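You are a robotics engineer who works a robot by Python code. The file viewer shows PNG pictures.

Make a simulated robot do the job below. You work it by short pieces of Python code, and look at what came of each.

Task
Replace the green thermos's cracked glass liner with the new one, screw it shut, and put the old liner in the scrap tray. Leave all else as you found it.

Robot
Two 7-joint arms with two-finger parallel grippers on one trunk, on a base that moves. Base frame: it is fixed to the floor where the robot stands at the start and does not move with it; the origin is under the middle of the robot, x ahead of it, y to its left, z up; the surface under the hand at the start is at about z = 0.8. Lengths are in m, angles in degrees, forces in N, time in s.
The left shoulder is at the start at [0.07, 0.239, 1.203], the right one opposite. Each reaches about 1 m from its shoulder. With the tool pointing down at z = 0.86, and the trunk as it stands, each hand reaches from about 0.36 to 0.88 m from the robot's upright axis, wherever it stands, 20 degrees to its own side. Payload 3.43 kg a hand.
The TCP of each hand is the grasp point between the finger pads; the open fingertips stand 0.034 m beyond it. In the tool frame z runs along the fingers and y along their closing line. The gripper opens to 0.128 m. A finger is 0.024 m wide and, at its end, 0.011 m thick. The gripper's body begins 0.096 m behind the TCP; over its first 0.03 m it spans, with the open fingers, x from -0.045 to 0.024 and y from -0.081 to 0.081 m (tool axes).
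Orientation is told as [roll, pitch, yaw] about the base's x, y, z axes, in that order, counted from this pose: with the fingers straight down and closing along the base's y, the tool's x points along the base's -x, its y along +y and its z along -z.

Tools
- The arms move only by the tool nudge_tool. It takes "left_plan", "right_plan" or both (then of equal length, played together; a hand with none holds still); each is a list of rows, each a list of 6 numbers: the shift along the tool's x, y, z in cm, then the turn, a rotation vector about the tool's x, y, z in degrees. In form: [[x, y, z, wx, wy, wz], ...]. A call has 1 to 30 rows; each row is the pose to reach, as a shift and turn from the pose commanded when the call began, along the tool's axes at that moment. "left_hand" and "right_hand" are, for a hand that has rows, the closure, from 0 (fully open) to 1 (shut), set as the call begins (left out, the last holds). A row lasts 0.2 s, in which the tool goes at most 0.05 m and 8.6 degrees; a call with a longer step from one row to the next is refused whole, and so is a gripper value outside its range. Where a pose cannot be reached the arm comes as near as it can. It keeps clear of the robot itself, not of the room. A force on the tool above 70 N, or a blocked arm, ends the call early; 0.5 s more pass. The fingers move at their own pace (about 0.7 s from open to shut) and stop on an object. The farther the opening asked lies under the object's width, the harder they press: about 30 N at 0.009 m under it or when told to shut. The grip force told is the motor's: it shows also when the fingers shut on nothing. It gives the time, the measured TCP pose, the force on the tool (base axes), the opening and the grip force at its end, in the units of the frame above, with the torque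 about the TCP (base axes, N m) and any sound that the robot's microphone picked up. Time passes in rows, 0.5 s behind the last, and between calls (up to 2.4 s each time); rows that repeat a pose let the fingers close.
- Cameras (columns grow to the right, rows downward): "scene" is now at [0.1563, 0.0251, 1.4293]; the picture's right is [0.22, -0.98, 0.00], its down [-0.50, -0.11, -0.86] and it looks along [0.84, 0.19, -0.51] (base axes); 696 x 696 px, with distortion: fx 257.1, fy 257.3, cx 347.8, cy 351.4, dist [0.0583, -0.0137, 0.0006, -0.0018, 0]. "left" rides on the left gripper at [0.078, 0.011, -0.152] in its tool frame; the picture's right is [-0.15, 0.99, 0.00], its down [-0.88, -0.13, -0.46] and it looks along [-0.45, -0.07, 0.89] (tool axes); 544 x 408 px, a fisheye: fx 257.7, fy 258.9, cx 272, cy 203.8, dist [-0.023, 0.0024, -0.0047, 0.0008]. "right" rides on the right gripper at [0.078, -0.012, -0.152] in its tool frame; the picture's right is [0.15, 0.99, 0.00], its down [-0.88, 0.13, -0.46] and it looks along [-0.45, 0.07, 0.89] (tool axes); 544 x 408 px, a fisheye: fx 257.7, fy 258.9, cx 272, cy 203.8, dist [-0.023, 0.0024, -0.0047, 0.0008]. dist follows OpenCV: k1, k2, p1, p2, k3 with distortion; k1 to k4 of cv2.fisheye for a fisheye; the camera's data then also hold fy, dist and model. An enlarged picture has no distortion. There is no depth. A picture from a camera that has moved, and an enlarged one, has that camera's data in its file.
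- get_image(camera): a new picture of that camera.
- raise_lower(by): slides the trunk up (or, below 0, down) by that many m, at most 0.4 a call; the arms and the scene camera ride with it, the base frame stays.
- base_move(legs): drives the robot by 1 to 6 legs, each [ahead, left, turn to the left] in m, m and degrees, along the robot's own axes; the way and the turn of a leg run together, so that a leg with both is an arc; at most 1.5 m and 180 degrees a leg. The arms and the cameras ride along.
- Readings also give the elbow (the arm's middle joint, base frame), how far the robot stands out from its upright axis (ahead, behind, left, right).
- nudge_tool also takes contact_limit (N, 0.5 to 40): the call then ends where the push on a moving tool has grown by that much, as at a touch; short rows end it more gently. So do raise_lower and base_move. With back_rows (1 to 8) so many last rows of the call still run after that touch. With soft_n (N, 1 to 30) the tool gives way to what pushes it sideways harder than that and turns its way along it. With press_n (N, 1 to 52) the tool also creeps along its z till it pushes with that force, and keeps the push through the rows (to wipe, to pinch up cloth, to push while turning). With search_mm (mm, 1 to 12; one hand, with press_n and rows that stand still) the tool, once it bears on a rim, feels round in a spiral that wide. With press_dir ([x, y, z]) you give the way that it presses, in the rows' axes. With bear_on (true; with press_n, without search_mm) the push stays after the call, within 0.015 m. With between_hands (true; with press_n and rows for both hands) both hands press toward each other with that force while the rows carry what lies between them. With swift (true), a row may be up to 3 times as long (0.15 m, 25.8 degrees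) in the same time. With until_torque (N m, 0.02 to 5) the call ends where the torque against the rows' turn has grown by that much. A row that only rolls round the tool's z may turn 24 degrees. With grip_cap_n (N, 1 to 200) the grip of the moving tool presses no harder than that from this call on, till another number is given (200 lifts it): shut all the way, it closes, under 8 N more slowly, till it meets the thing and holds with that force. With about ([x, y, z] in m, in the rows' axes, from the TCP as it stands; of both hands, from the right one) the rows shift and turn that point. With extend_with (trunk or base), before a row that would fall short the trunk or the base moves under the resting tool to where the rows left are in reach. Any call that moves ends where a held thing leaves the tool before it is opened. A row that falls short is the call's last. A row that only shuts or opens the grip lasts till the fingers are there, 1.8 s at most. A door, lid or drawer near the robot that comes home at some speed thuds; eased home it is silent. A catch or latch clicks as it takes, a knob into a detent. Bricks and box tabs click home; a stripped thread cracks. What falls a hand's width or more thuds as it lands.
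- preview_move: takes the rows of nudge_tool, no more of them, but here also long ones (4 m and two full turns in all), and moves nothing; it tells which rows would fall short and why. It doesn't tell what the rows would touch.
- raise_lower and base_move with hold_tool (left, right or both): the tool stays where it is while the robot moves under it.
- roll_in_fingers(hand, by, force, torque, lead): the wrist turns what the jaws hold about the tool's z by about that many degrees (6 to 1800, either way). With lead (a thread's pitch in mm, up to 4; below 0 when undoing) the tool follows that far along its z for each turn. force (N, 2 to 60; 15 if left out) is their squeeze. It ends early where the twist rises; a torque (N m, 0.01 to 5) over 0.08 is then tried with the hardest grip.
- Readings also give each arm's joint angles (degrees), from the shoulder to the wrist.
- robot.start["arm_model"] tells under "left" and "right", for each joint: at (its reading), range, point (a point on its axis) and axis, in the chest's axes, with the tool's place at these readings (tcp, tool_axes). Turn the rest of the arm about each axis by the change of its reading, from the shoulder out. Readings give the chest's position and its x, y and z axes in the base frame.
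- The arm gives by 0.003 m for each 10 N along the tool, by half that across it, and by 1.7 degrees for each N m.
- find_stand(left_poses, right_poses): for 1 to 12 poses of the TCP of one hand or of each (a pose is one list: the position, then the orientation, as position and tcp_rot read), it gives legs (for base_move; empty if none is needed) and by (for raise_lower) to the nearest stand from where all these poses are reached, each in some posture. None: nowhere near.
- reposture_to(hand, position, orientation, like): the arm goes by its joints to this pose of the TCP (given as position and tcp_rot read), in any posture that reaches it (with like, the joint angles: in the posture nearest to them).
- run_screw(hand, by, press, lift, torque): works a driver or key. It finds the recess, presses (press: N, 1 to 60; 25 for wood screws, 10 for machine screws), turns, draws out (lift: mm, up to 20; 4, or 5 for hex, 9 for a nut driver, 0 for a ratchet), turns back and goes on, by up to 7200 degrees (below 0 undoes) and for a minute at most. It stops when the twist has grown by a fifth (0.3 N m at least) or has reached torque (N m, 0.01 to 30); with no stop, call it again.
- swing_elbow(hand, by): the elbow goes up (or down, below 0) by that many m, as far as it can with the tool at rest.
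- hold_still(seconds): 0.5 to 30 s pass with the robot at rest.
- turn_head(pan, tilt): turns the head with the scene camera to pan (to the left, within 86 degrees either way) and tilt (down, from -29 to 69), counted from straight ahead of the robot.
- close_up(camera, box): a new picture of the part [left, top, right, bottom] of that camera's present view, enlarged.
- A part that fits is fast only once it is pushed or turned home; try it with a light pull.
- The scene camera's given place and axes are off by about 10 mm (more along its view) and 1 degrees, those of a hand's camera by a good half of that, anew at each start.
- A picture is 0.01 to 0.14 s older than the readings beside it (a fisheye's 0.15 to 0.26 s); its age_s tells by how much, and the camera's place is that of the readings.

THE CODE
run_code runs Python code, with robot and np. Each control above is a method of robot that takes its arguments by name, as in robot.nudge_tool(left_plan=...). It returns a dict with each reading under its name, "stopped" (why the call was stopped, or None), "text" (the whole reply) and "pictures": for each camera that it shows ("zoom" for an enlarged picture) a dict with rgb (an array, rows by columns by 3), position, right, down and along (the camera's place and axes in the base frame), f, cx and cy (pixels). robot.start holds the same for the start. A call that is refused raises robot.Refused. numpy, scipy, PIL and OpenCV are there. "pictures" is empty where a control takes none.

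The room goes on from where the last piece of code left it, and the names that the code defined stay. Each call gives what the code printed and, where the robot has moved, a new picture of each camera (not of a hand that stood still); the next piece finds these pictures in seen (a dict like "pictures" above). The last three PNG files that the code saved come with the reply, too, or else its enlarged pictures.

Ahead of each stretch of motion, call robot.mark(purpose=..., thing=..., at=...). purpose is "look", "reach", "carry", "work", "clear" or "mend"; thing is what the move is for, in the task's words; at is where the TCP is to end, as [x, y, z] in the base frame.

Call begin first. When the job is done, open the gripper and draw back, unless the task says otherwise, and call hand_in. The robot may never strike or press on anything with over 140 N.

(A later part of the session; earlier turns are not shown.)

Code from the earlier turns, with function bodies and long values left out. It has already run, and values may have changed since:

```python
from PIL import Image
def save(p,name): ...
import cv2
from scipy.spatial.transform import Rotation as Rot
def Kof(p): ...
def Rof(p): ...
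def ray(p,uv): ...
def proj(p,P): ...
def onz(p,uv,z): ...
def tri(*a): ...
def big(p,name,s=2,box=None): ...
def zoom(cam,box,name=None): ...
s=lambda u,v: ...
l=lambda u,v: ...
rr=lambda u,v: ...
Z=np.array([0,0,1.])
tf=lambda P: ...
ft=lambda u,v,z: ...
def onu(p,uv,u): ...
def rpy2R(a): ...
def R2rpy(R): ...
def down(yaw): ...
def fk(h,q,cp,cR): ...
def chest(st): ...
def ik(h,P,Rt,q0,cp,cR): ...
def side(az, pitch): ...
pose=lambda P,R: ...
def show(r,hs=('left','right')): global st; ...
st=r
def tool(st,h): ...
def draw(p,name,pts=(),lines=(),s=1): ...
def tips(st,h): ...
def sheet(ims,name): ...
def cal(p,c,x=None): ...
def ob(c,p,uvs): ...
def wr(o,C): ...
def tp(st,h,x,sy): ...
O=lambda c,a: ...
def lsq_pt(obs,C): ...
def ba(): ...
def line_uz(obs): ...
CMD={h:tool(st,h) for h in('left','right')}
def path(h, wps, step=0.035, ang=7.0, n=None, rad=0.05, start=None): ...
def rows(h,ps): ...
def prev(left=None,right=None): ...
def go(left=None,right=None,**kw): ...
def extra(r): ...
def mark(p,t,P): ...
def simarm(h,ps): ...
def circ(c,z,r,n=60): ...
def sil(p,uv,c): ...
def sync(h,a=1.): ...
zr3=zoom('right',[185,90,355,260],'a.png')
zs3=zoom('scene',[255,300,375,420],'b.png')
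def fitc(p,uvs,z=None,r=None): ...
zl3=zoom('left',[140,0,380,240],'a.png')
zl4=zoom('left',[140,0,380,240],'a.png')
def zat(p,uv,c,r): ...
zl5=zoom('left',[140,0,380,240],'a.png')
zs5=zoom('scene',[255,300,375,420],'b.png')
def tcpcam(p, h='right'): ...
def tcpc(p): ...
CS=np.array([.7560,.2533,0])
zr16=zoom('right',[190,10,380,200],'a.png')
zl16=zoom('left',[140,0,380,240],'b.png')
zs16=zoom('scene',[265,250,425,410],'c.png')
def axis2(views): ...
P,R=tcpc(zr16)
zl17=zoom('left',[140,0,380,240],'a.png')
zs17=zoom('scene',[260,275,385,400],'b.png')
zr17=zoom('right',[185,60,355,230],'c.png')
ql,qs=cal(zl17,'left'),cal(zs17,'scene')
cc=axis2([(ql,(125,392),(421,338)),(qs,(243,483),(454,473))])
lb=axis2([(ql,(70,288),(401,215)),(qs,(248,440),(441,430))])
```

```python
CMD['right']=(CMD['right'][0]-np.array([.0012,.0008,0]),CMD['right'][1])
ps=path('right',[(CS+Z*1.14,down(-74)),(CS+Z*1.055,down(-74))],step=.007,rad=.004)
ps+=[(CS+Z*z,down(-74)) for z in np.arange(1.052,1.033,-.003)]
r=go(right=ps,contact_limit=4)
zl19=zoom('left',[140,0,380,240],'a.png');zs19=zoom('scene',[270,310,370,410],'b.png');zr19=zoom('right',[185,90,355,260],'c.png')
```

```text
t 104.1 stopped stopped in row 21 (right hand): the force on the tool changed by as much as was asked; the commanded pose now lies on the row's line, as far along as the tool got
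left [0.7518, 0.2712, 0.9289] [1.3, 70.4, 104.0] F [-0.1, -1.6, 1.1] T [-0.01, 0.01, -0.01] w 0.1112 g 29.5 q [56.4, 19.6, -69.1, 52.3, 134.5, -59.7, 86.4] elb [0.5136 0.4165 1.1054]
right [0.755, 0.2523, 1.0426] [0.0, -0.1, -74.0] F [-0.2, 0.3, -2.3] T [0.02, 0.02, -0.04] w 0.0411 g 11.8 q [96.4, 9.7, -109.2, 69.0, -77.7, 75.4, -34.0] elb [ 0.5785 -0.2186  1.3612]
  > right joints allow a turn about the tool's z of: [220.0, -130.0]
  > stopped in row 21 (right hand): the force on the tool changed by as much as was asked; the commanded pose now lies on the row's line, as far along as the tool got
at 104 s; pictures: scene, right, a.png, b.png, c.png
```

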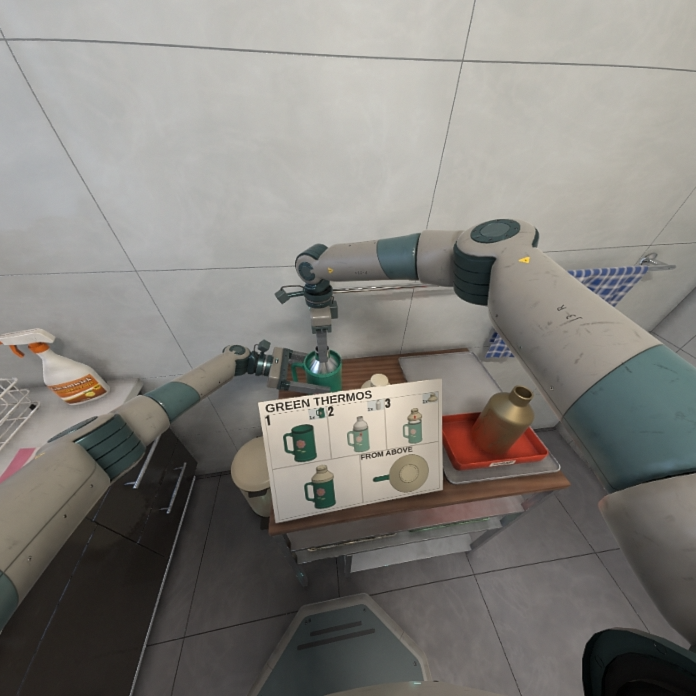

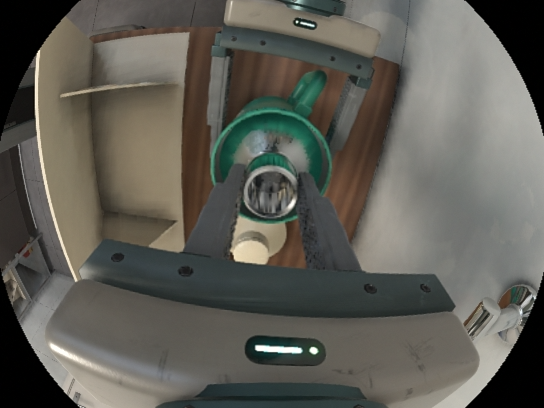

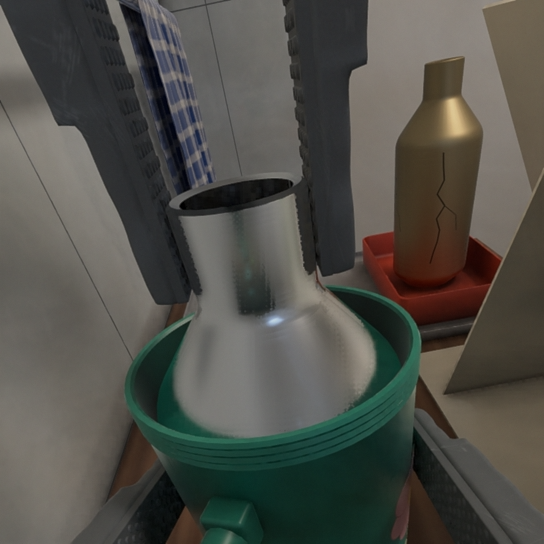

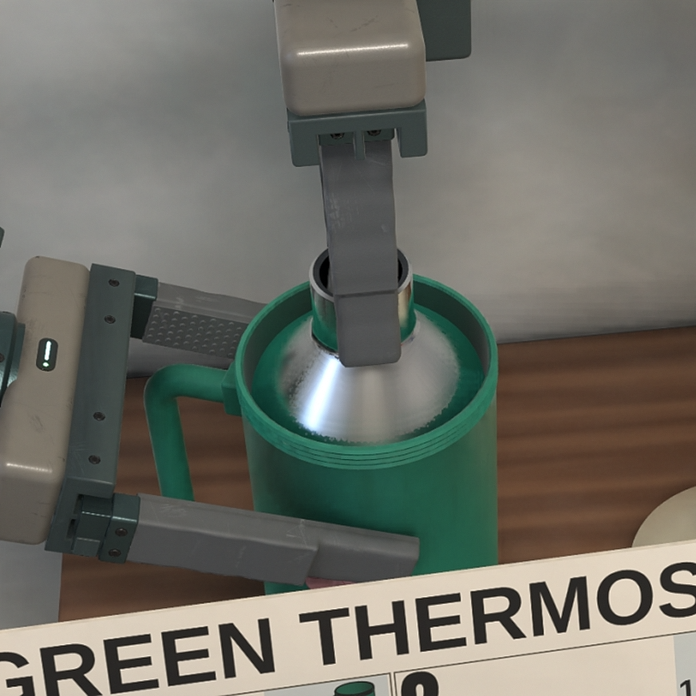

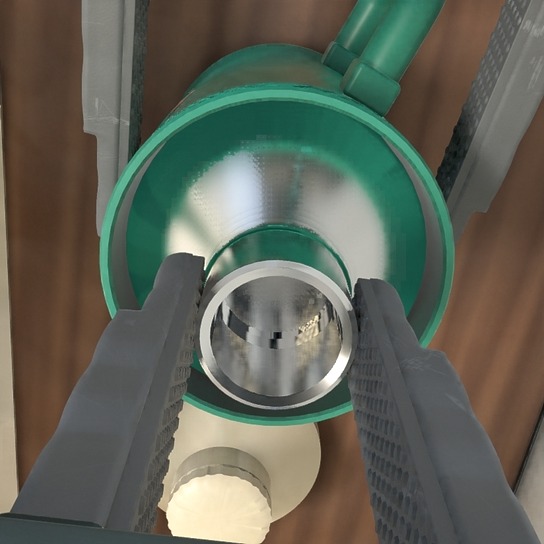

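```python
st19=st;P,R=tcpc(zr19);print(P)
CMD['right']=((P+tool(st,'right')[0])/2,down(-74))
TP=np.array([.7997,.0765,.886])
mark('clear','new liner',CS+Z*1.115)
r=go(right=[CMD['right']],right_hand=.36)
if r['right_grip_width']>.07:
    mark('reach','green thermos top',TP)
    c0=CMD['right'][0]
    r=go(right=path('right',[(np.r_[c0[:2],1.115],down(-58)),(np.r_[TP[:2],1.115],down(-10)),(np.r_[TP[:2],1.0],down(16)),(TP+Z*.04,down(16.4))]))
zr20=zoom('right',[185,90,355,260],'a.png');zl20=zoom('left',[140,0,380,240],'b.png');print(tcpc(zr20)[0])
```

```text
[0.7553 0.2543 1.0438]
t 104.7 stopped None
left [0.7518, 0.2712, 0.9289] [1.3, 70.4, 104.0] F [0.2, -0.8, 1.3] T [0.04, -0.01, 0.04] w 0.1112 g 30.2 q [56.4, 19.6, -69.1, 52.2, 134.5, -59.8, 86.4] elb [0.5136 0.4165 1.1054]
right [0.7554, 0.252, 1.0428] [0.0, -0.1, -74.0] F [0.1, 0.2, -0.4] T [0.02, 0.03, -0.04] w 0.0813 g 0.2 q [96.4, 9.6, -109.2, 68.9, -77.6, 75.5, -34.1] elb [ 0.5768 -0.215   1.3599]
  > right joints allow a turn about the tool's z of: [220.0, -130.0]
t 108.6 stopped None
left [0.7519, 0.2709, 0.9289] [1.3, 70.4, 104.0] F [-0.3, 1.7, 0.3] T [0.03, 0.12, 0.02] w 0.1112 g 29.2 q [56.3, 19.5, -69.1, 52.0, 134.6, -59.9, 86.2] elb [0.5136 0.4165 1.1054]
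right [0.8003, 0.0748, 0.9274] [-0.1, -0.1, 16.0] F [-0.3, -0.2, -0.3] T [0.0, -0.03, -0.01] w 0.0813 g 0.1 q [85.4, 28.3, -107.9, 74.6, -89.0, 69.4, -134.0] elb [ 0.5419 -0.3496  1.2875]
  > right joints allow a turn about the tool's z of: [310.0, -30.0]
[0.8015 0.0722 0.927 ]
at 109 s; pictures: scene, right, a.png, b.png
```

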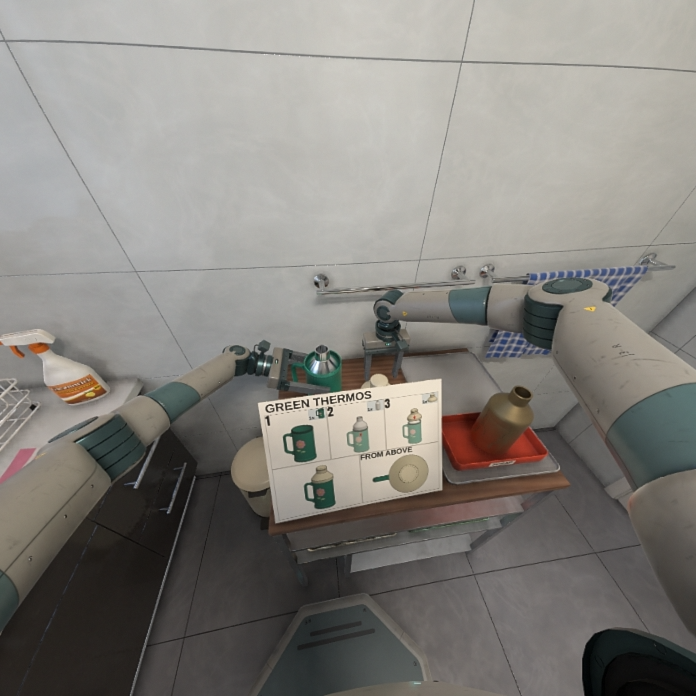

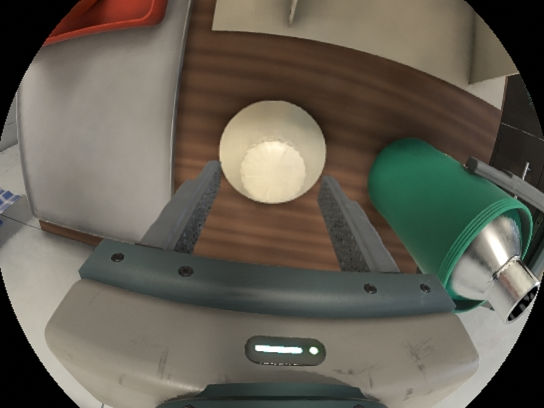

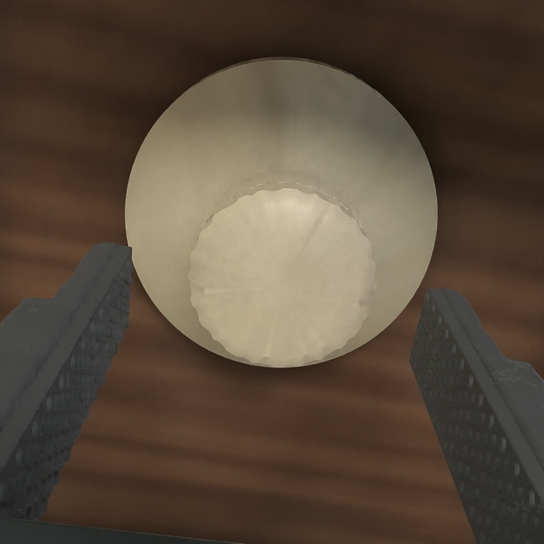

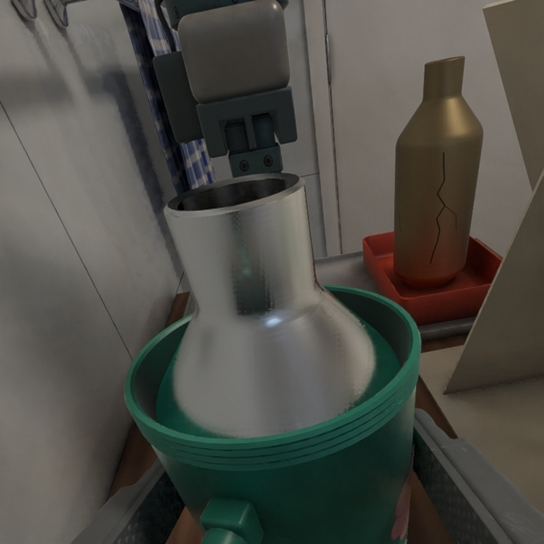

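```python
P,R=tcpc(zr20);q=cal(zr20,'right')
f1=fitc(q,[(125,214),(438,214),(281,60),(282,367)],z=.8155);f2=fitc(q,[(190,277),(376,277),(283,187),(283,366)],z=.876);print(f1,f2)
c=(f1[0][:2]+f2[0][:2])/2;CMD['right']=(P,down(16.1));TP=np.r_[c,.8865]
r=go(right=path('right',[(TP+Z*.025,down(16.3)),(TP,down(16.3))],step=.014),right_hand=.44,grip_cap_n=200)
zr21=zoom('right',[185,90,355,260],'a.png')
if np.linalg.norm(r['right_contact_force'])<3: r=go(right=[CMD['right']],right_hand=1)
zr22=zoom('right',[185,90,355,260],'b.png')
```

```text
(array([0.8009, 0.074 , 0.0582]), 6e-05) (array([0.7999, 0.0737, 0.0281]), 0.00023)
t 109.9 stopped None
left [0.7519, 0.2709, 0.9289] [1.3, 70.4, 104.0] F [0.4, 1.1, 0.9] T [0.1, -0.01, -0.06] w 0.1112 g 29.9 q [56.3, 19.5, -69.1, 52.0, 134.6, -59.9, 86.2] elb [0.5136 0.4165 1.1054]
right [0.7981, 0.0757, 0.8868] [-0.1, -0.1, 16.4] F [0.2, 0.3, -0.5] T [0.0, -0.01, 0.0] w 0.0715 g 0.1 q [81.9, 27.0, -108.4, 71.9, -90.6, 66.7, -135.1] elb [ 0.5393 -0.3463  1.2597]
  > right joints allow a turn about the tool's z of: [300.0, -30.0]
t 110.9 stopped None
left [0.7519, 0.2708, 0.9289] [1.3, 70.4, 104.0] F [0.5, 0.4, 0.8] T [0.04, 0.1, -0.06] w 0.1112 g 30.1 q [56.3, 19.5, -69.1, 52.0, 134.6, -59.9, 86.2] elb [0.511  0.4173 1.1026]
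right [0.7985, 0.0756, 0.8865] [-0.1, 0.0, 16.4] F [-0.6, -0.3, 0.1] T [0.01, -0.03, -0.02] w 0.0582 g 29.9 q [81.9, 26.9, -108.3, 71.7, -90.5, 66.7, -135.3] elb [ 0.54   -0.3422  1.2576]
  > right joints allow a turn about the tool's z of: [300.0, -30.0]
at 111 s; pictures: scene, right, a.png, b.png
```

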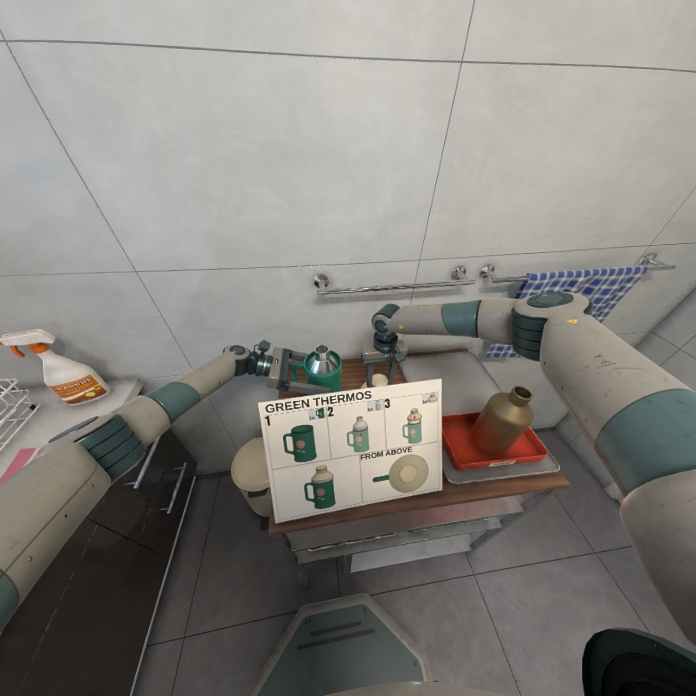

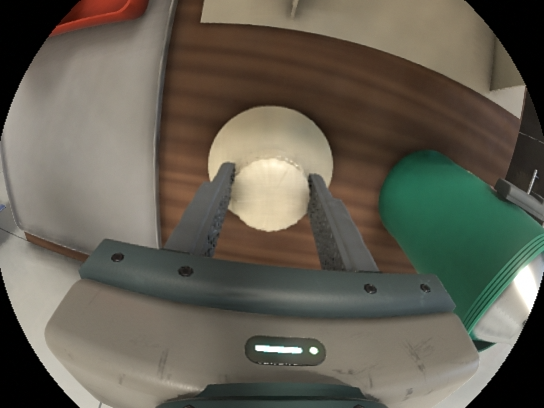

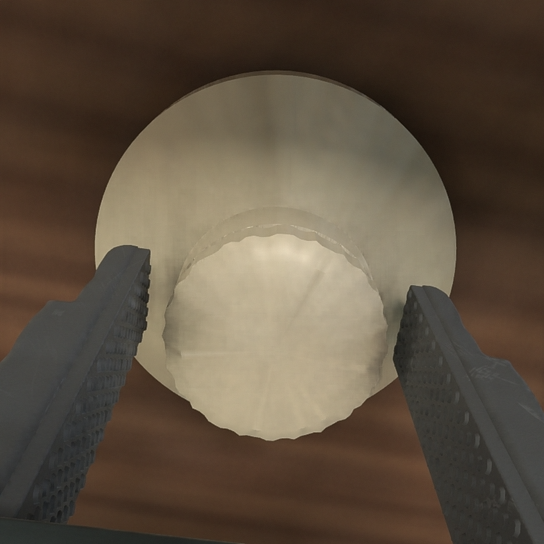

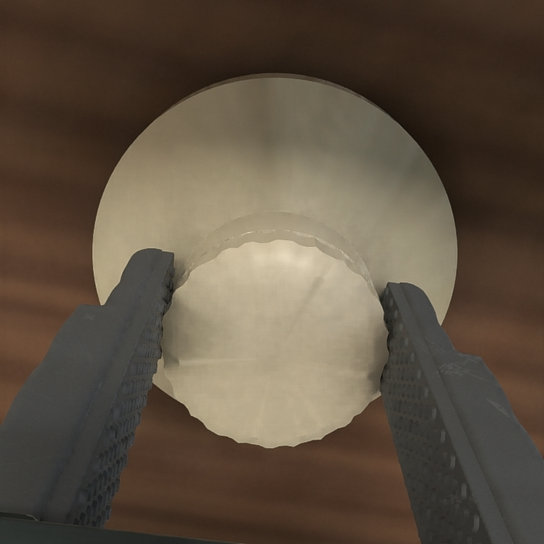

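```python
P,R=tcpc(zr22);q=cal(zr22,'right')
f1=fitc(q,[(92,252),(457,252),(275,78),(140,126),(410,127)],z=.8155);f2=fitc(q,[(160,346),(389,346),(275,239),(275,448)],z=.876)
print(R.T@(np.r_[f1[0][:2],.8155]-P),R.T@(np.r_[f2[0][:2],.876]-P))
CMD['right']=((P+tool(st,'right')[0])/2,down(16.4))
AX=CS+down(39)[:,0]*.0016
mark('carry','green thermos top',AX+Z*1.066)
c0=CMD['right'][0]
r=go(right=path('right',[(np.r_[c0[:2],1.155],down(26)),(AX+Z*1.155,down(39)),(AX+Z*1.086,down(39))],rad=.04))
zl23=zoom('left',[140,0,380,240],'a.png');zs23=zoom('scene',[275,315,370,410],'b.png');zr23=zoom('right',[185,80,355,250],'c.png');print(tcpc(zr23)[0])
```

```text
[-0.0013 -0.0002  0.0713] [-0.0029 -0.      0.0108]
t 115.2 stopped None
left [0.7519, 0.2708, 0.9289] [1.3, 70.4, 104.0] F [0.5, -0.7, 0.8] T [-0.15, 0.01, 0.1] w 0.1112 g 29.4 q [56.4, 19.6, -69.1, 52.3, 134.5, -59.7, 86.4] elb [0.515  0.4168 1.1027]
right [0.7532, 0.2523, 1.0853] [-0.1, 0.0, 39.3] F [-0.3, 0.9, -1.6] T [0.01, 0.0, 0.01] w 0.0582 g 30.1 q [96.6, 10.8, -102.2, 69.6, -80.3, 82.0, -146.6] elb [ 0.5766 -0.2286  1.3627]
  > right joints allow a turn about the tool's z of: [330.0, -20.0]
[0.7539 0.2526 1.0845]
at 115 s; pictures: scene, right, a.png, b.png, c.png
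```

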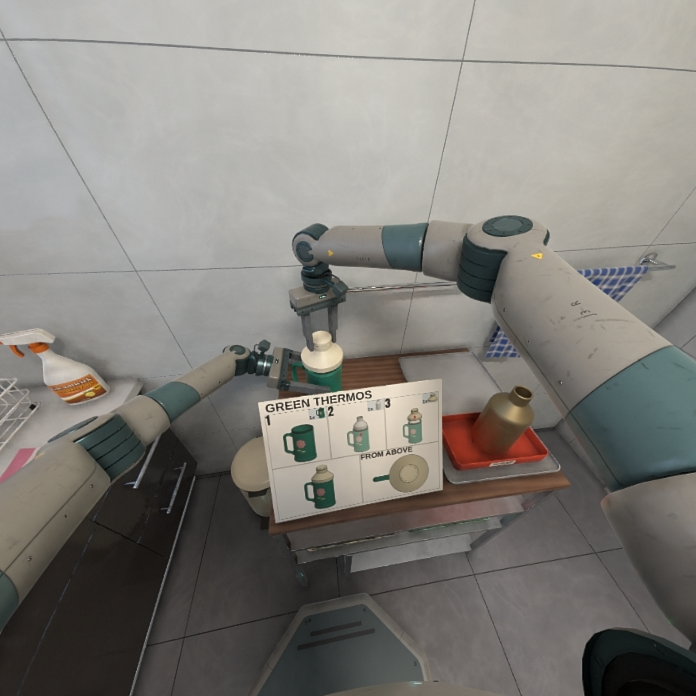

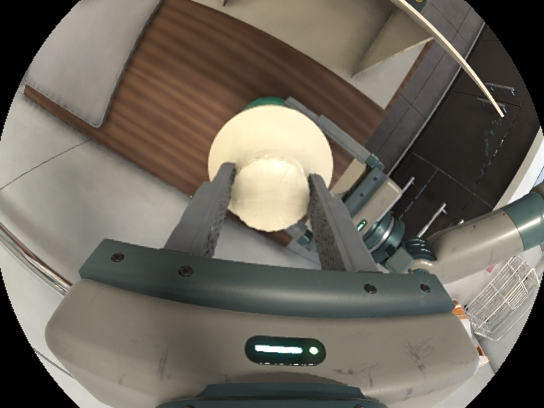

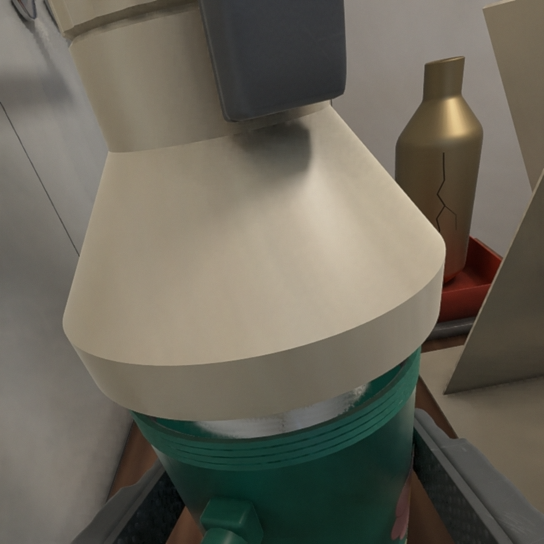

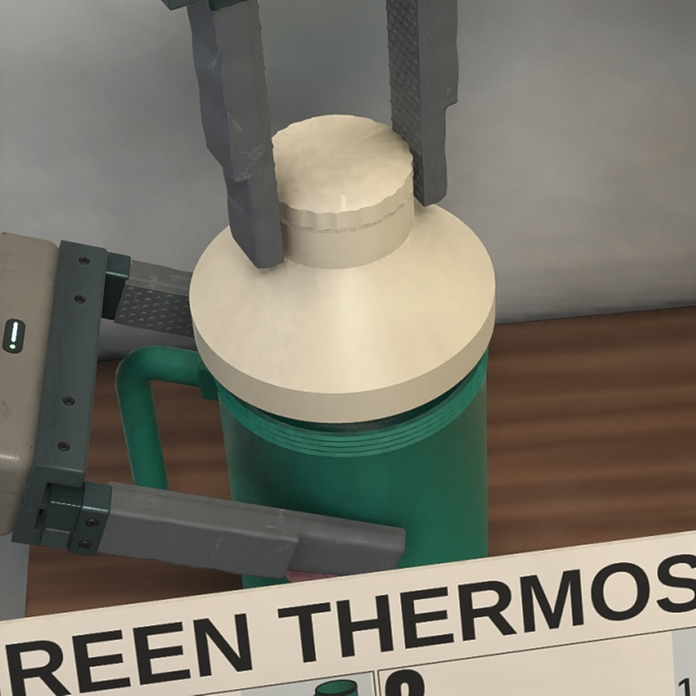

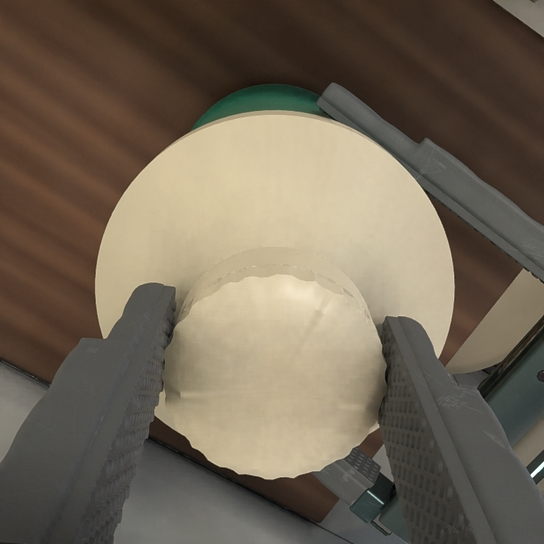

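```python
ql,qs=cal(zl23,'left'),cal(zs23,'scene')
cc=axis2([(ql,(125,392),(421,338)),(qs,(218,400),(488,375))]);tb=axis2([(ql,(63,327),(446,250)),(qs,(189,298),(496,288))]);print(cc,tb,tb[0]-cc[0])
q5,s5=cal(zl5,'left'),cal(zs5,'scene')
c5=axis2([(q5,(125,392),(421,338)),(s5,(288,420),(501,400))]);t5=axis2([(q5,(88,364),(439,295)),(s5,(268,342),(508,333))]);print('when it came off',t5[0]-c5[0])
d=tb[0]-cc[0]
if np.linalg.norm(d)<.005:
    c0=CMD['right'][0];AX=np.r_[c0[:2]-d,0]
    r=go(right=[(AX+Z*z,down(39)) for z in np.arange(1.083,1.060,-.002)],contact_limit=4)
zl24=zoom('left',[140,0,380,240],'a.png');zs24=zoom('scene',[275,315,370,410],'b.png')
```

```text
(array([0.7536, 0.2532]), [0.053, 0.0552]) (array([0.7535, 0.2543]), [0.0578, 0.0596]) [-0.0001  0.0011]
when it came off [0.0003 0.0004]
t 118.1 stopped stopped in row 12 (right hand): the force on the tool changed by as much as was asked; the commanded pose now lies on the row's line, as far along as the tool got
left [0.752, 0.271, 0.9288] [1.2, 70.4, 104.0] F [1.5, -1.2, 0.9] T [0.08, -0.01, -0.06] w 0.1112 g 29.5 q [56.4, 19.6, -69.1, 52.2, 134.5, -59.7, 86.4] elb [0.515  0.4168 1.1027]
right [0.754, 0.2529, 1.0656] [-0.1, 0.0, 39.3] F [-0.6, 1.5, 0.2] T [-0.08, 0.0, -0.02] w 0.0582 g 30.4 q [95.1, 10.8, -102.7, 69.5, -81.4, 80.8, -146.6] elb [ 0.5776 -0.228   1.3551]
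  > right joints allow a turn about the tool's z of: [330.0, -20.0]
  > stopped in row 12 (right hand): the force on the tool changed by as much as was asked; the commanded pose now lies on the row's line, as far along as the tool got
at 118 s; pictures: scene, right, a.png, b.png
```

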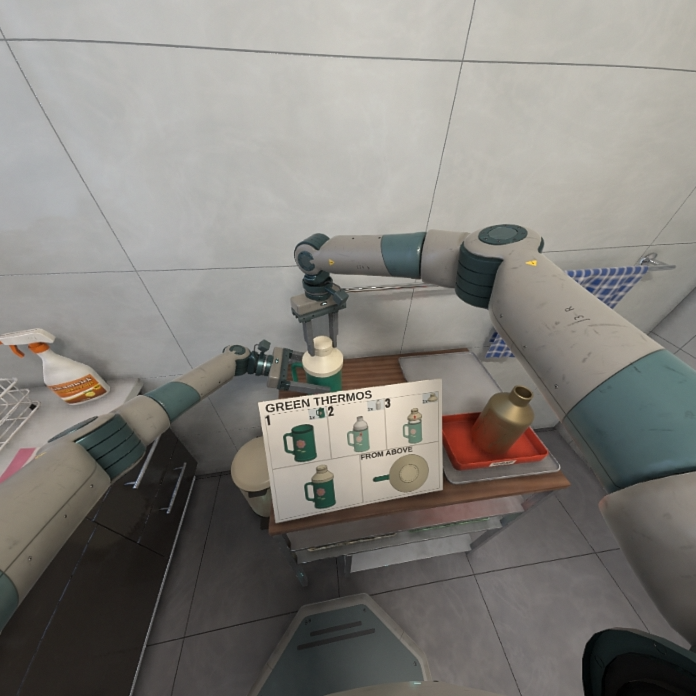

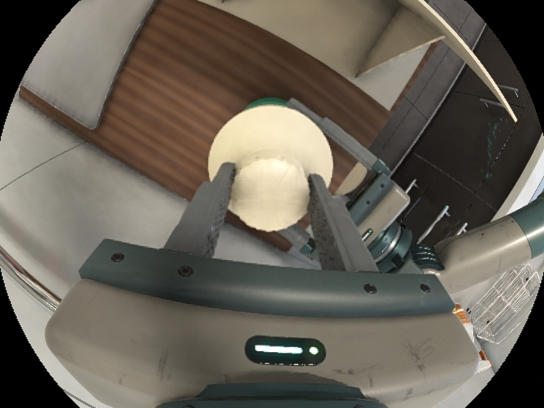

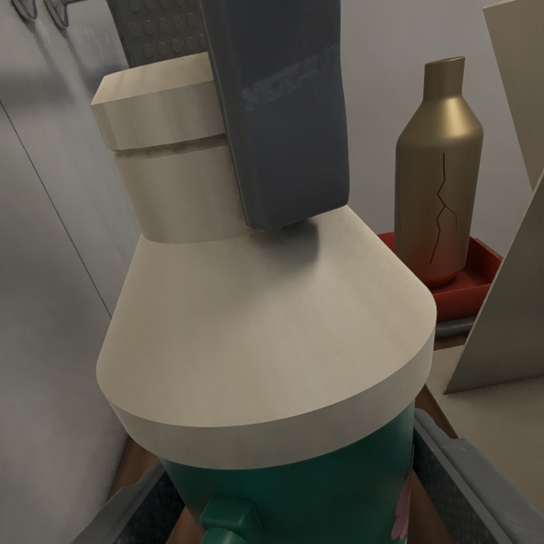

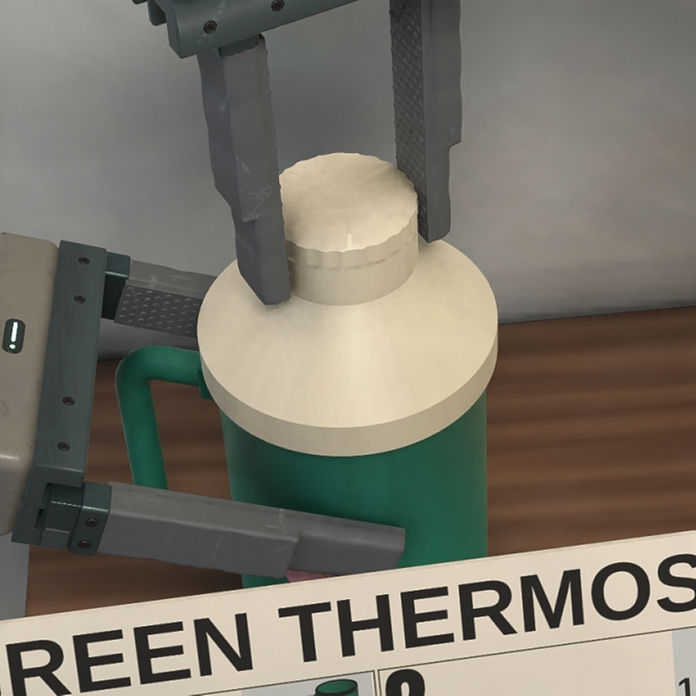

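```python
print('skirt z now / first',zat(cal(zl24,'left'),(230,469),cc[0],.059),zat(cal(zl24,'left'),(240,488),cc[0],.059))
mark('work','green thermos top',np.array(st['right_position'])-Z*.006)
r=robot.nudge_tool(right_plan=[[0,0,0,0,0,float(a)] for a in np.r_[6,np.arange(18,175,12),179]],about=[-.0018,0,0],press_n=4,until_torque=.6)
show(r);extra(r)
zl25=zoom('left',[140,0,380,240],'a.png');zs25=zoom('scene',[255,250,415,410],'b.png');zr25=zoom('right',[185,90,355,260],'c.png');print(tcpc(zr25)[0])
```

```text
skirt z now / first 0.9802593479266142 0.9722385683223066
t 121.9 stopped None
left [0.7519, 0.2709, 0.9288] [1.2, 70.4, 103.9] F [1.7, -0.9, 0.4] T [0.0, 0.07, 0.06] w 0.1112 g 29.8 q [56.4, 19.5, -69.1, 52.1, 134.5, -59.8, 86.3] elb [0.515  0.4168 1.1027]
right [0.7571, 0.255, 1.0634] [-0.1, -0.1, -139.9] F [-0.2, 2.2, 4.4] T [0.25, 0.12, 0.04] w 0.0582 g 30.1 q [98.1, 9.4, -109.2, 68.1, -75.7, 76.4, 30.8] elb [ 0.575  -0.2165  1.3734]
  > right joints allow a turn about the tool's z of: [150.0, -200.0]
[0.757  0.2562 1.0634]
at 122 s; pictures: scene, right, a.png, b.png, c.png
```

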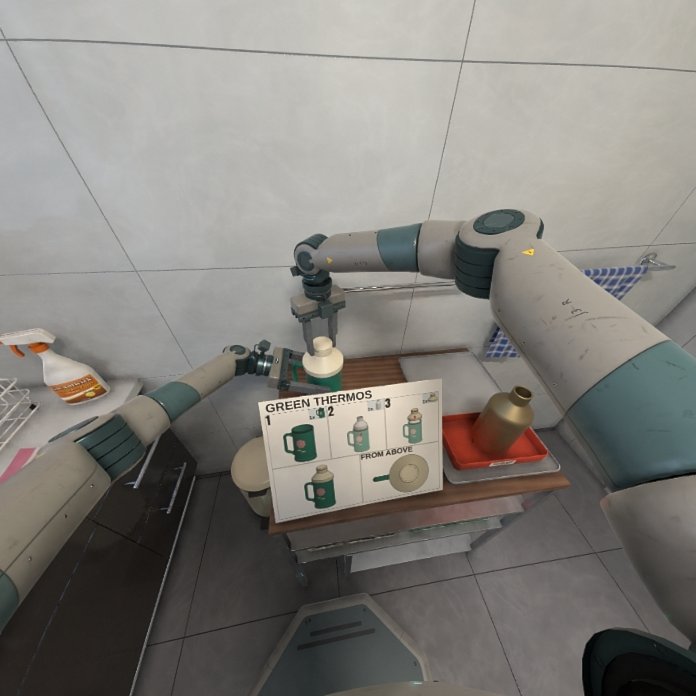

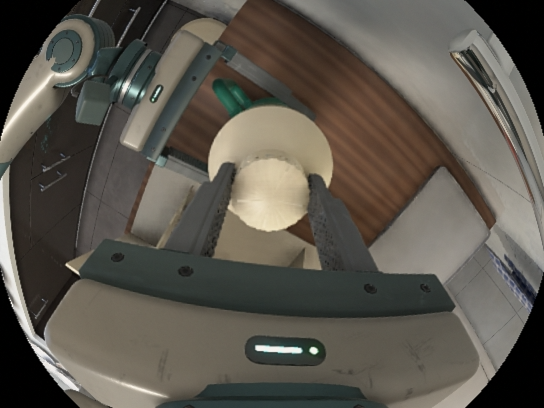

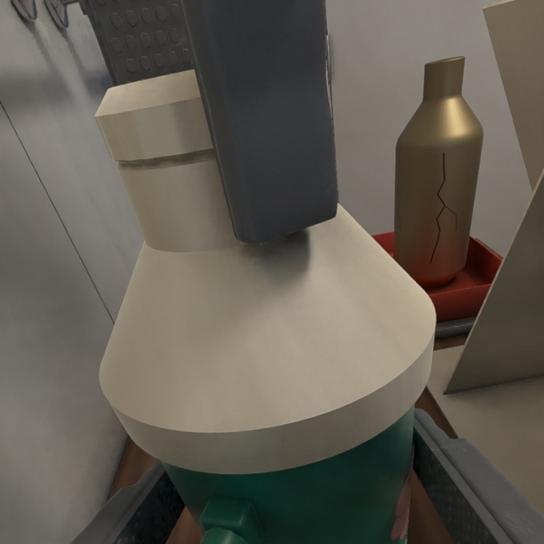

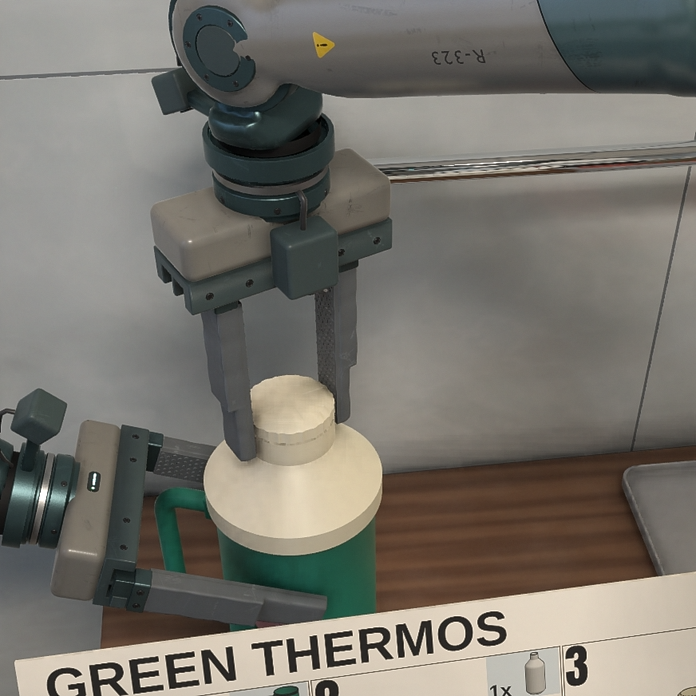

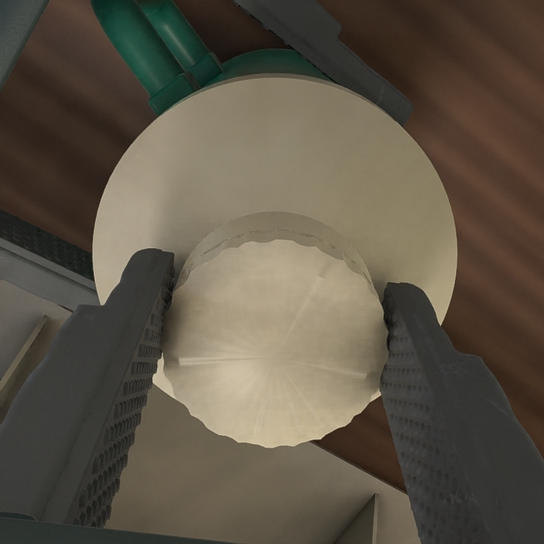

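```python
q=cal(zl25,'left');print([round(zat(q,uv,cc[0],.028),4) for uv in[(180,243),(180,251),(200,268),(200,275)]])
P,R=tool(st,'right');CMD['right']=(P,down(-140))
c1=P-down(-140)[:,0]*.0018+Z*.0005
r=go(right=[CMD['right']]*2+path('right',[(c1,down(-50))],ang=8),right_hand=.44)
zr26=zoom('right',[185,90,355,260],'a.png');zl26=zoom('left',[140,0,380,240],'b.png')
```

```text
[np.float64(1.0278), np.float64(1.026), np.float64(1.0219), np.float64(1.0202)]
t 126.6 stopped None
left [0.7519, 0.271, 0.9288] [1.2, 70.4, 103.9] F [-0.6, 0.4, 0.1] T [0.1, -0.01, -0.09] w 0.1112 g 29.8 q [56.3, 19.6, -69.1, 52.3, 134.5, -59.8, 86.3] elb [0.515  0.4168 1.1027]
right [0.7541, 0.2533, 1.0622] [0.0, -0.1, -49.9] F [0.0, -0.4, 0.1] T [0.04, 0.03, 0.01] w 0.0721 g 0.1 q [95.0, 10.6, -103.2, 69.0, -81.0, 80.3, -57.8] elb [ 0.5749 -0.2245  1.3546]
  > right joints allow a turn about the tool's z of: [240.0, -110.0]
at 127 s; pictures: scene, right, a.png, b.png
```

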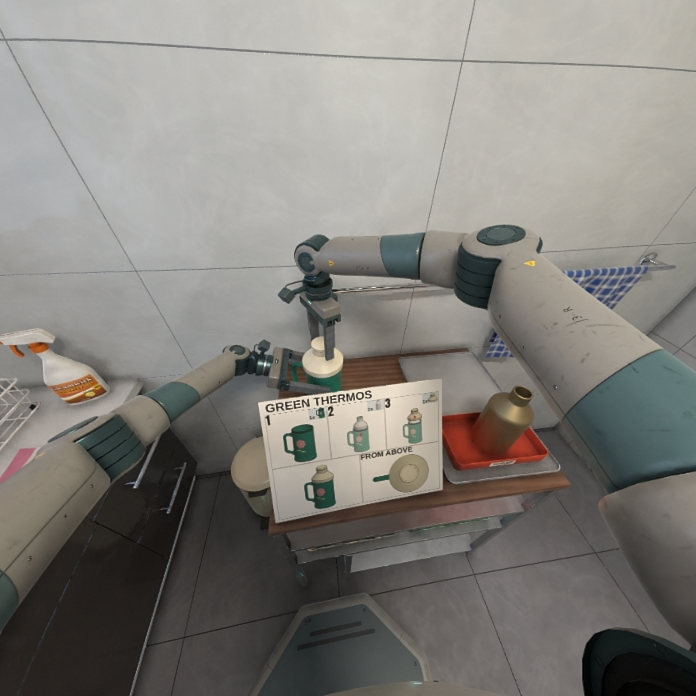

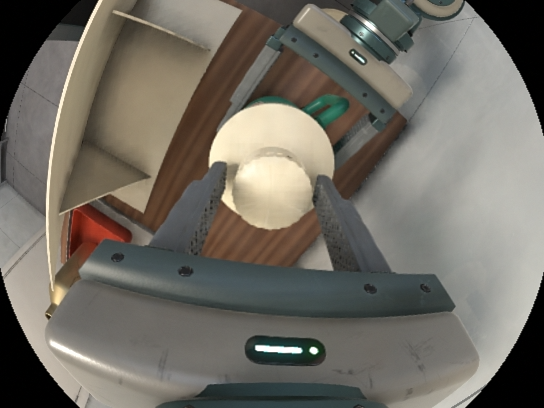

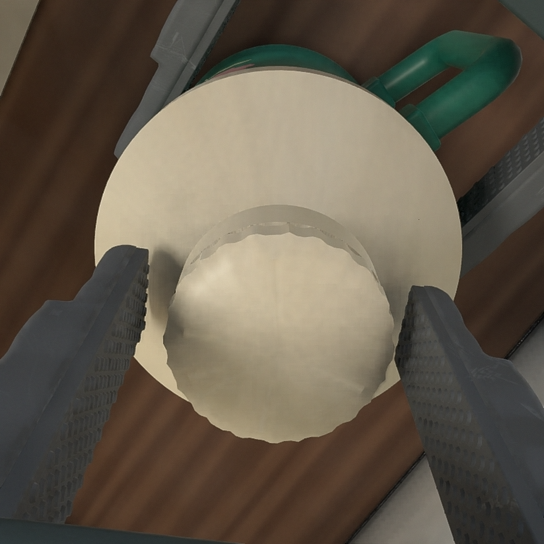

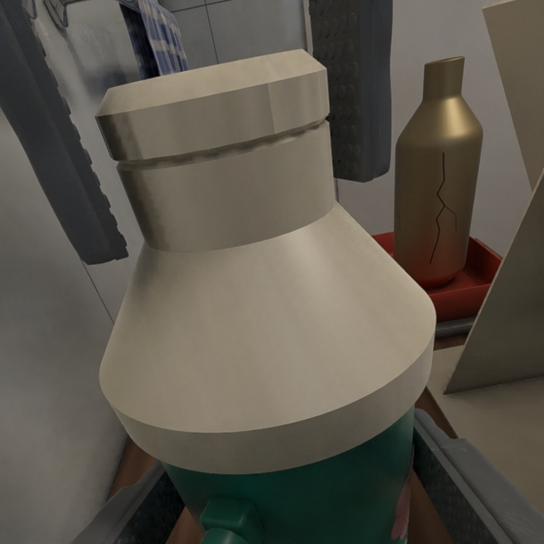

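```python
r=robot.roll_in_fingers(hand='right',by=810,force=30,torque=1.0,lead=3.3);show(r);extra(r)
zl27=zoom('left',[140,0,380,240]);zr27=zoom('right',[185,90,355,260]);zs27=zoom('scene',[255,300,375,420])
I=lambda p:Image.fromarray(p['rgb'])
sheet([I(zl3),I(zl27)],'a.png');sheet([I(zr3),I(zr27)],'b.png');sheet([I(zs3),I(zs27)],'c.png')
```

```text
t 150.7 stopped it turns too hard, or the strokes slip, at about 0.93 N m
left [0.7518, 0.2708, 0.9288] [0.9, 70.4, 103.7] F [0.8, -1.6, 0.6] T [0.13, -0.08, -0.05] w 0.1112 g 30.4 q [56.3, 19.6, -69.1, 52.3, 134.6, -59.8, 86.2] elb [0.5119 0.4178 1.1052]
right [0.7557, 0.2544, 1.0593] [0.3, -0.1, 139.4] F [-0.3, 0.1, 0.6] T [-0.02, -0.01, -0.01] w 0.0735 g 0.1 q [93.6, 10.5, -101.2, 68.6, -82.9, 81.7, 112.9] elb [ 0.5801 -0.2218  1.3444]
  > fingers rolled: 539.0
  > strokes: 5
  > stopped: it turns too hard, or the strokes slip, at about 0.93 N m
at 151 s; pictures: scene, right, a.png, b.png, c.png
```

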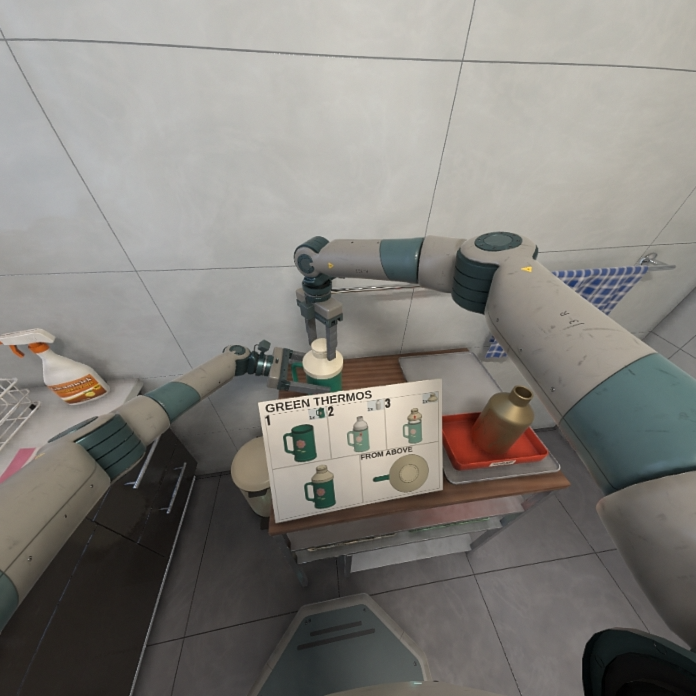

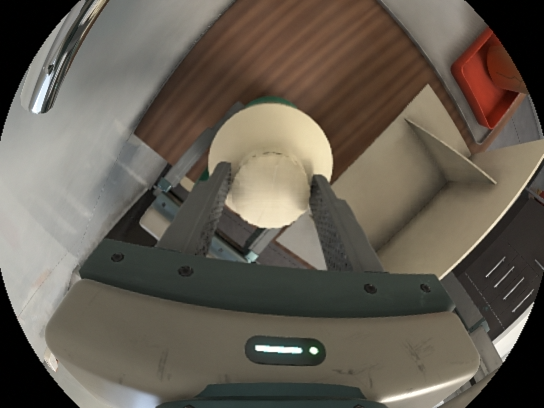

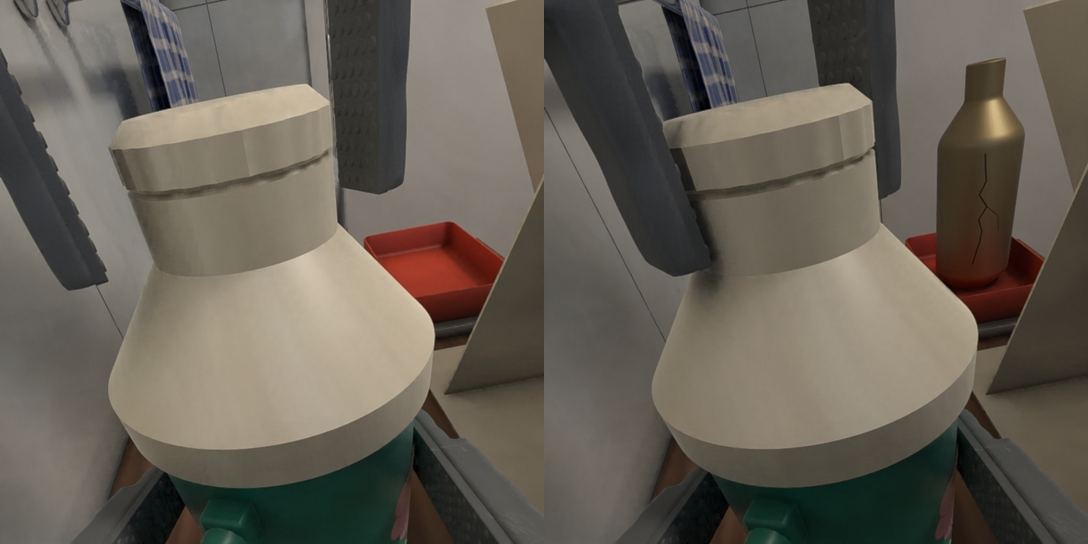

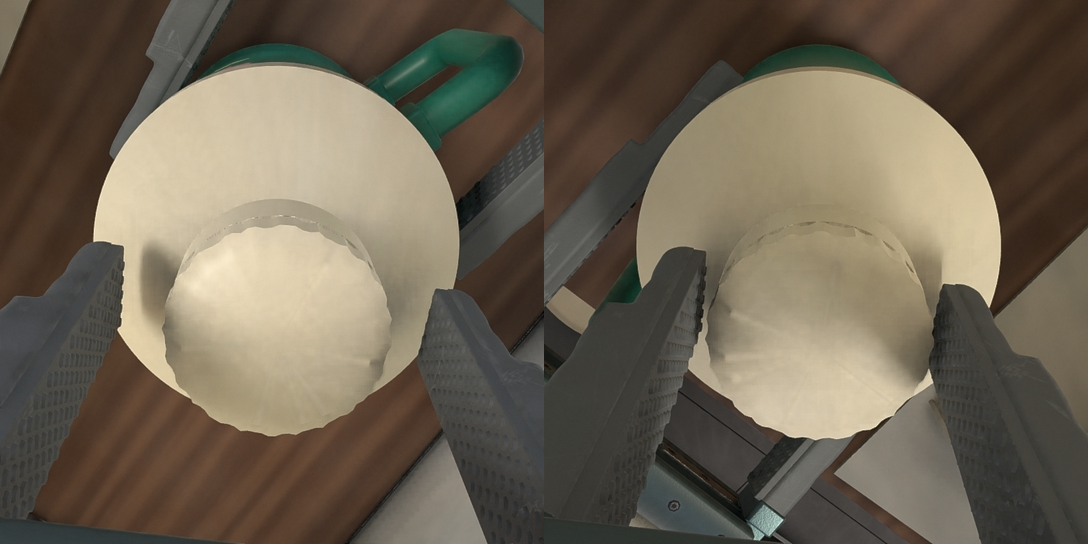

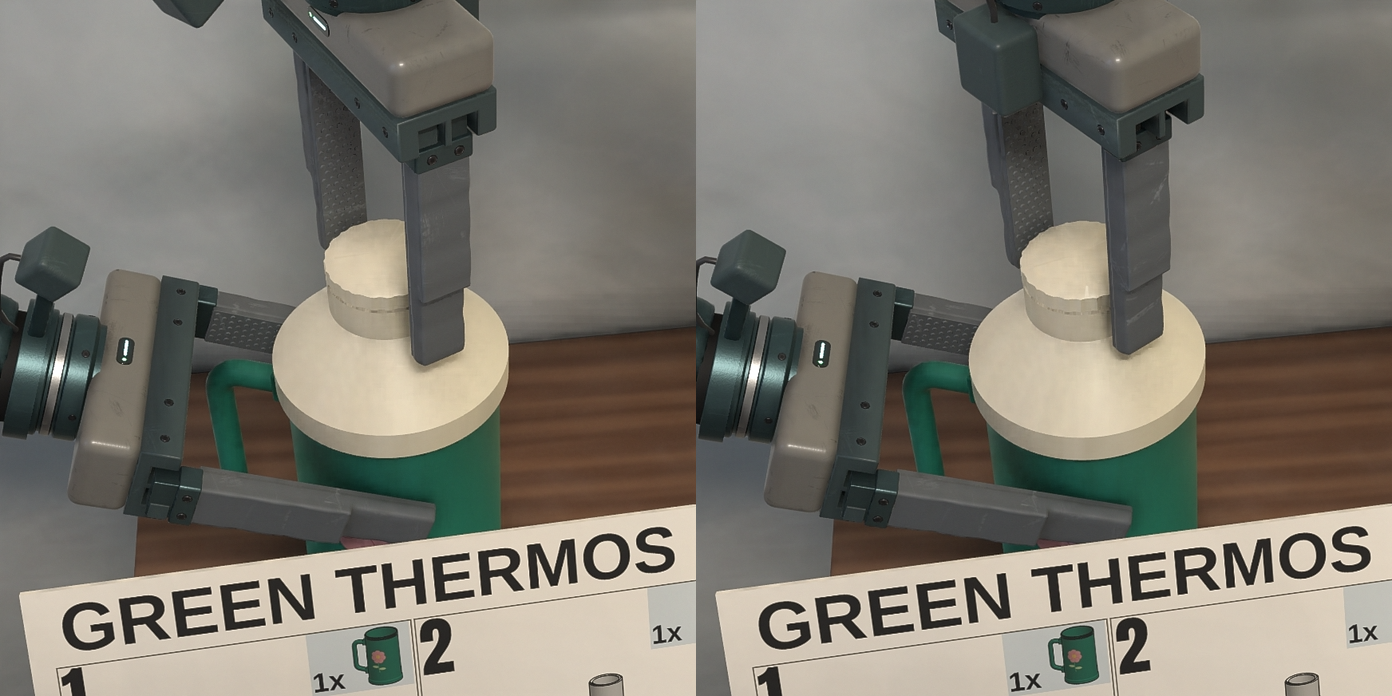

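```python
def edge(p,x,y0,y1,ch=0):
    a=p['rgb'][y0:y1,x-3:x+4,ch].astype(float).mean(1);g=np.abs(np.diff(a));k=g.argmax();w=g[max(k-2,0):k+3];return y0+max(k-2,0)+.5+(w*np.arange(len(w))).sum()/w.sum()
for x,y0,y1 in[(200,470,500),(260,470,500),(330,450,490),(380,430,465),(215,260,285),(250,75,105)]:
    print(x,[round(edge(p,x,y0,y1),2) for p in(zl3,zl27,zl4)])
g=lambda p:p['rgb'][492:544,190:290,1].astype(np.float32)
print(cv2.phaseCorrelate(g(zl3),g(zl27)))
```

```text
200 [np.float64(483.73), np.float64(483.53), np.float64(480.3)]
260 [np.float64(487.09), np.float64(486.55), np.float64(482.97)]
330 [np.float64(472.44), np.float64(471.49), np.float64(467.96)]
380 [np.float64(448.35), np.float64(446.02), np.float64(444.12)]
215 [np.float64(275.18), np.float64(274.61), np.float64(267.67)]
250 [np.float64(91.71), np.float64(91.29), np.float64(81.64)]
((-0.25731855710748874, -0.16953267497612146), 0.9402137671576606)
at 151 s; pictures: none, as the robot has not moved
```

```python
CMD['left']=tool(st,'left');CMD['right']=tool(st,'right')
Pl,Rl=CMD['left'];Pr,Rr=CMD['right']
pl=[CMD['left']]*3+path('left',[(Pl-Rl[:,2]*.21,Rl)],step=.025)
pr=path('right',[(Pr+Z*.10,Rr),(ft(.72,-.10,1.21),down(165))],n=len(pl))
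mark('clear','green thermos',pr[-1][0])
r=go(left=pl,right=pr,left_hand=0,right_hand=0)
zoom('scene',[235,300,585,560],'a.png');zoom('scene',[265,315,375,425],'b.png');zoom('left',[190,20,370,200],'c.png')
```

```text
t 154.6 stopped None
left [0.7083, 0.4627, 0.9992] [1.0, 70.4, 103.8] F [1.2, 0.5, -0.7] T [0.0, 0.0, -0.04] w 0.1279 g 0.1 q [59.7, 34.4, -63.6, 51.3, 137.6, -76.9, 84.8] elb [0.4897 0.5225 1.1506]
right [0.7184, 0.1011, 1.2062] [-0.2, 0.2, 164.9] F [0.5, 0.2, 0.0] T [0.02, 0.01, 0.01] w 0.1277 g 0.0 q [105.2, 32.3, -94.4, 93.5, -77.4, 92.7, 91.4] elb [ 0.519  -0.3771  1.4224]
  > left joints allow a turn about the tool's z of: [260.0, -90.0]
  > right joints allow a turn about the tool's z of: [80.0, -260.0]
at 155 s; pictures: scene, right, left, a.png, b.png, c.png
```

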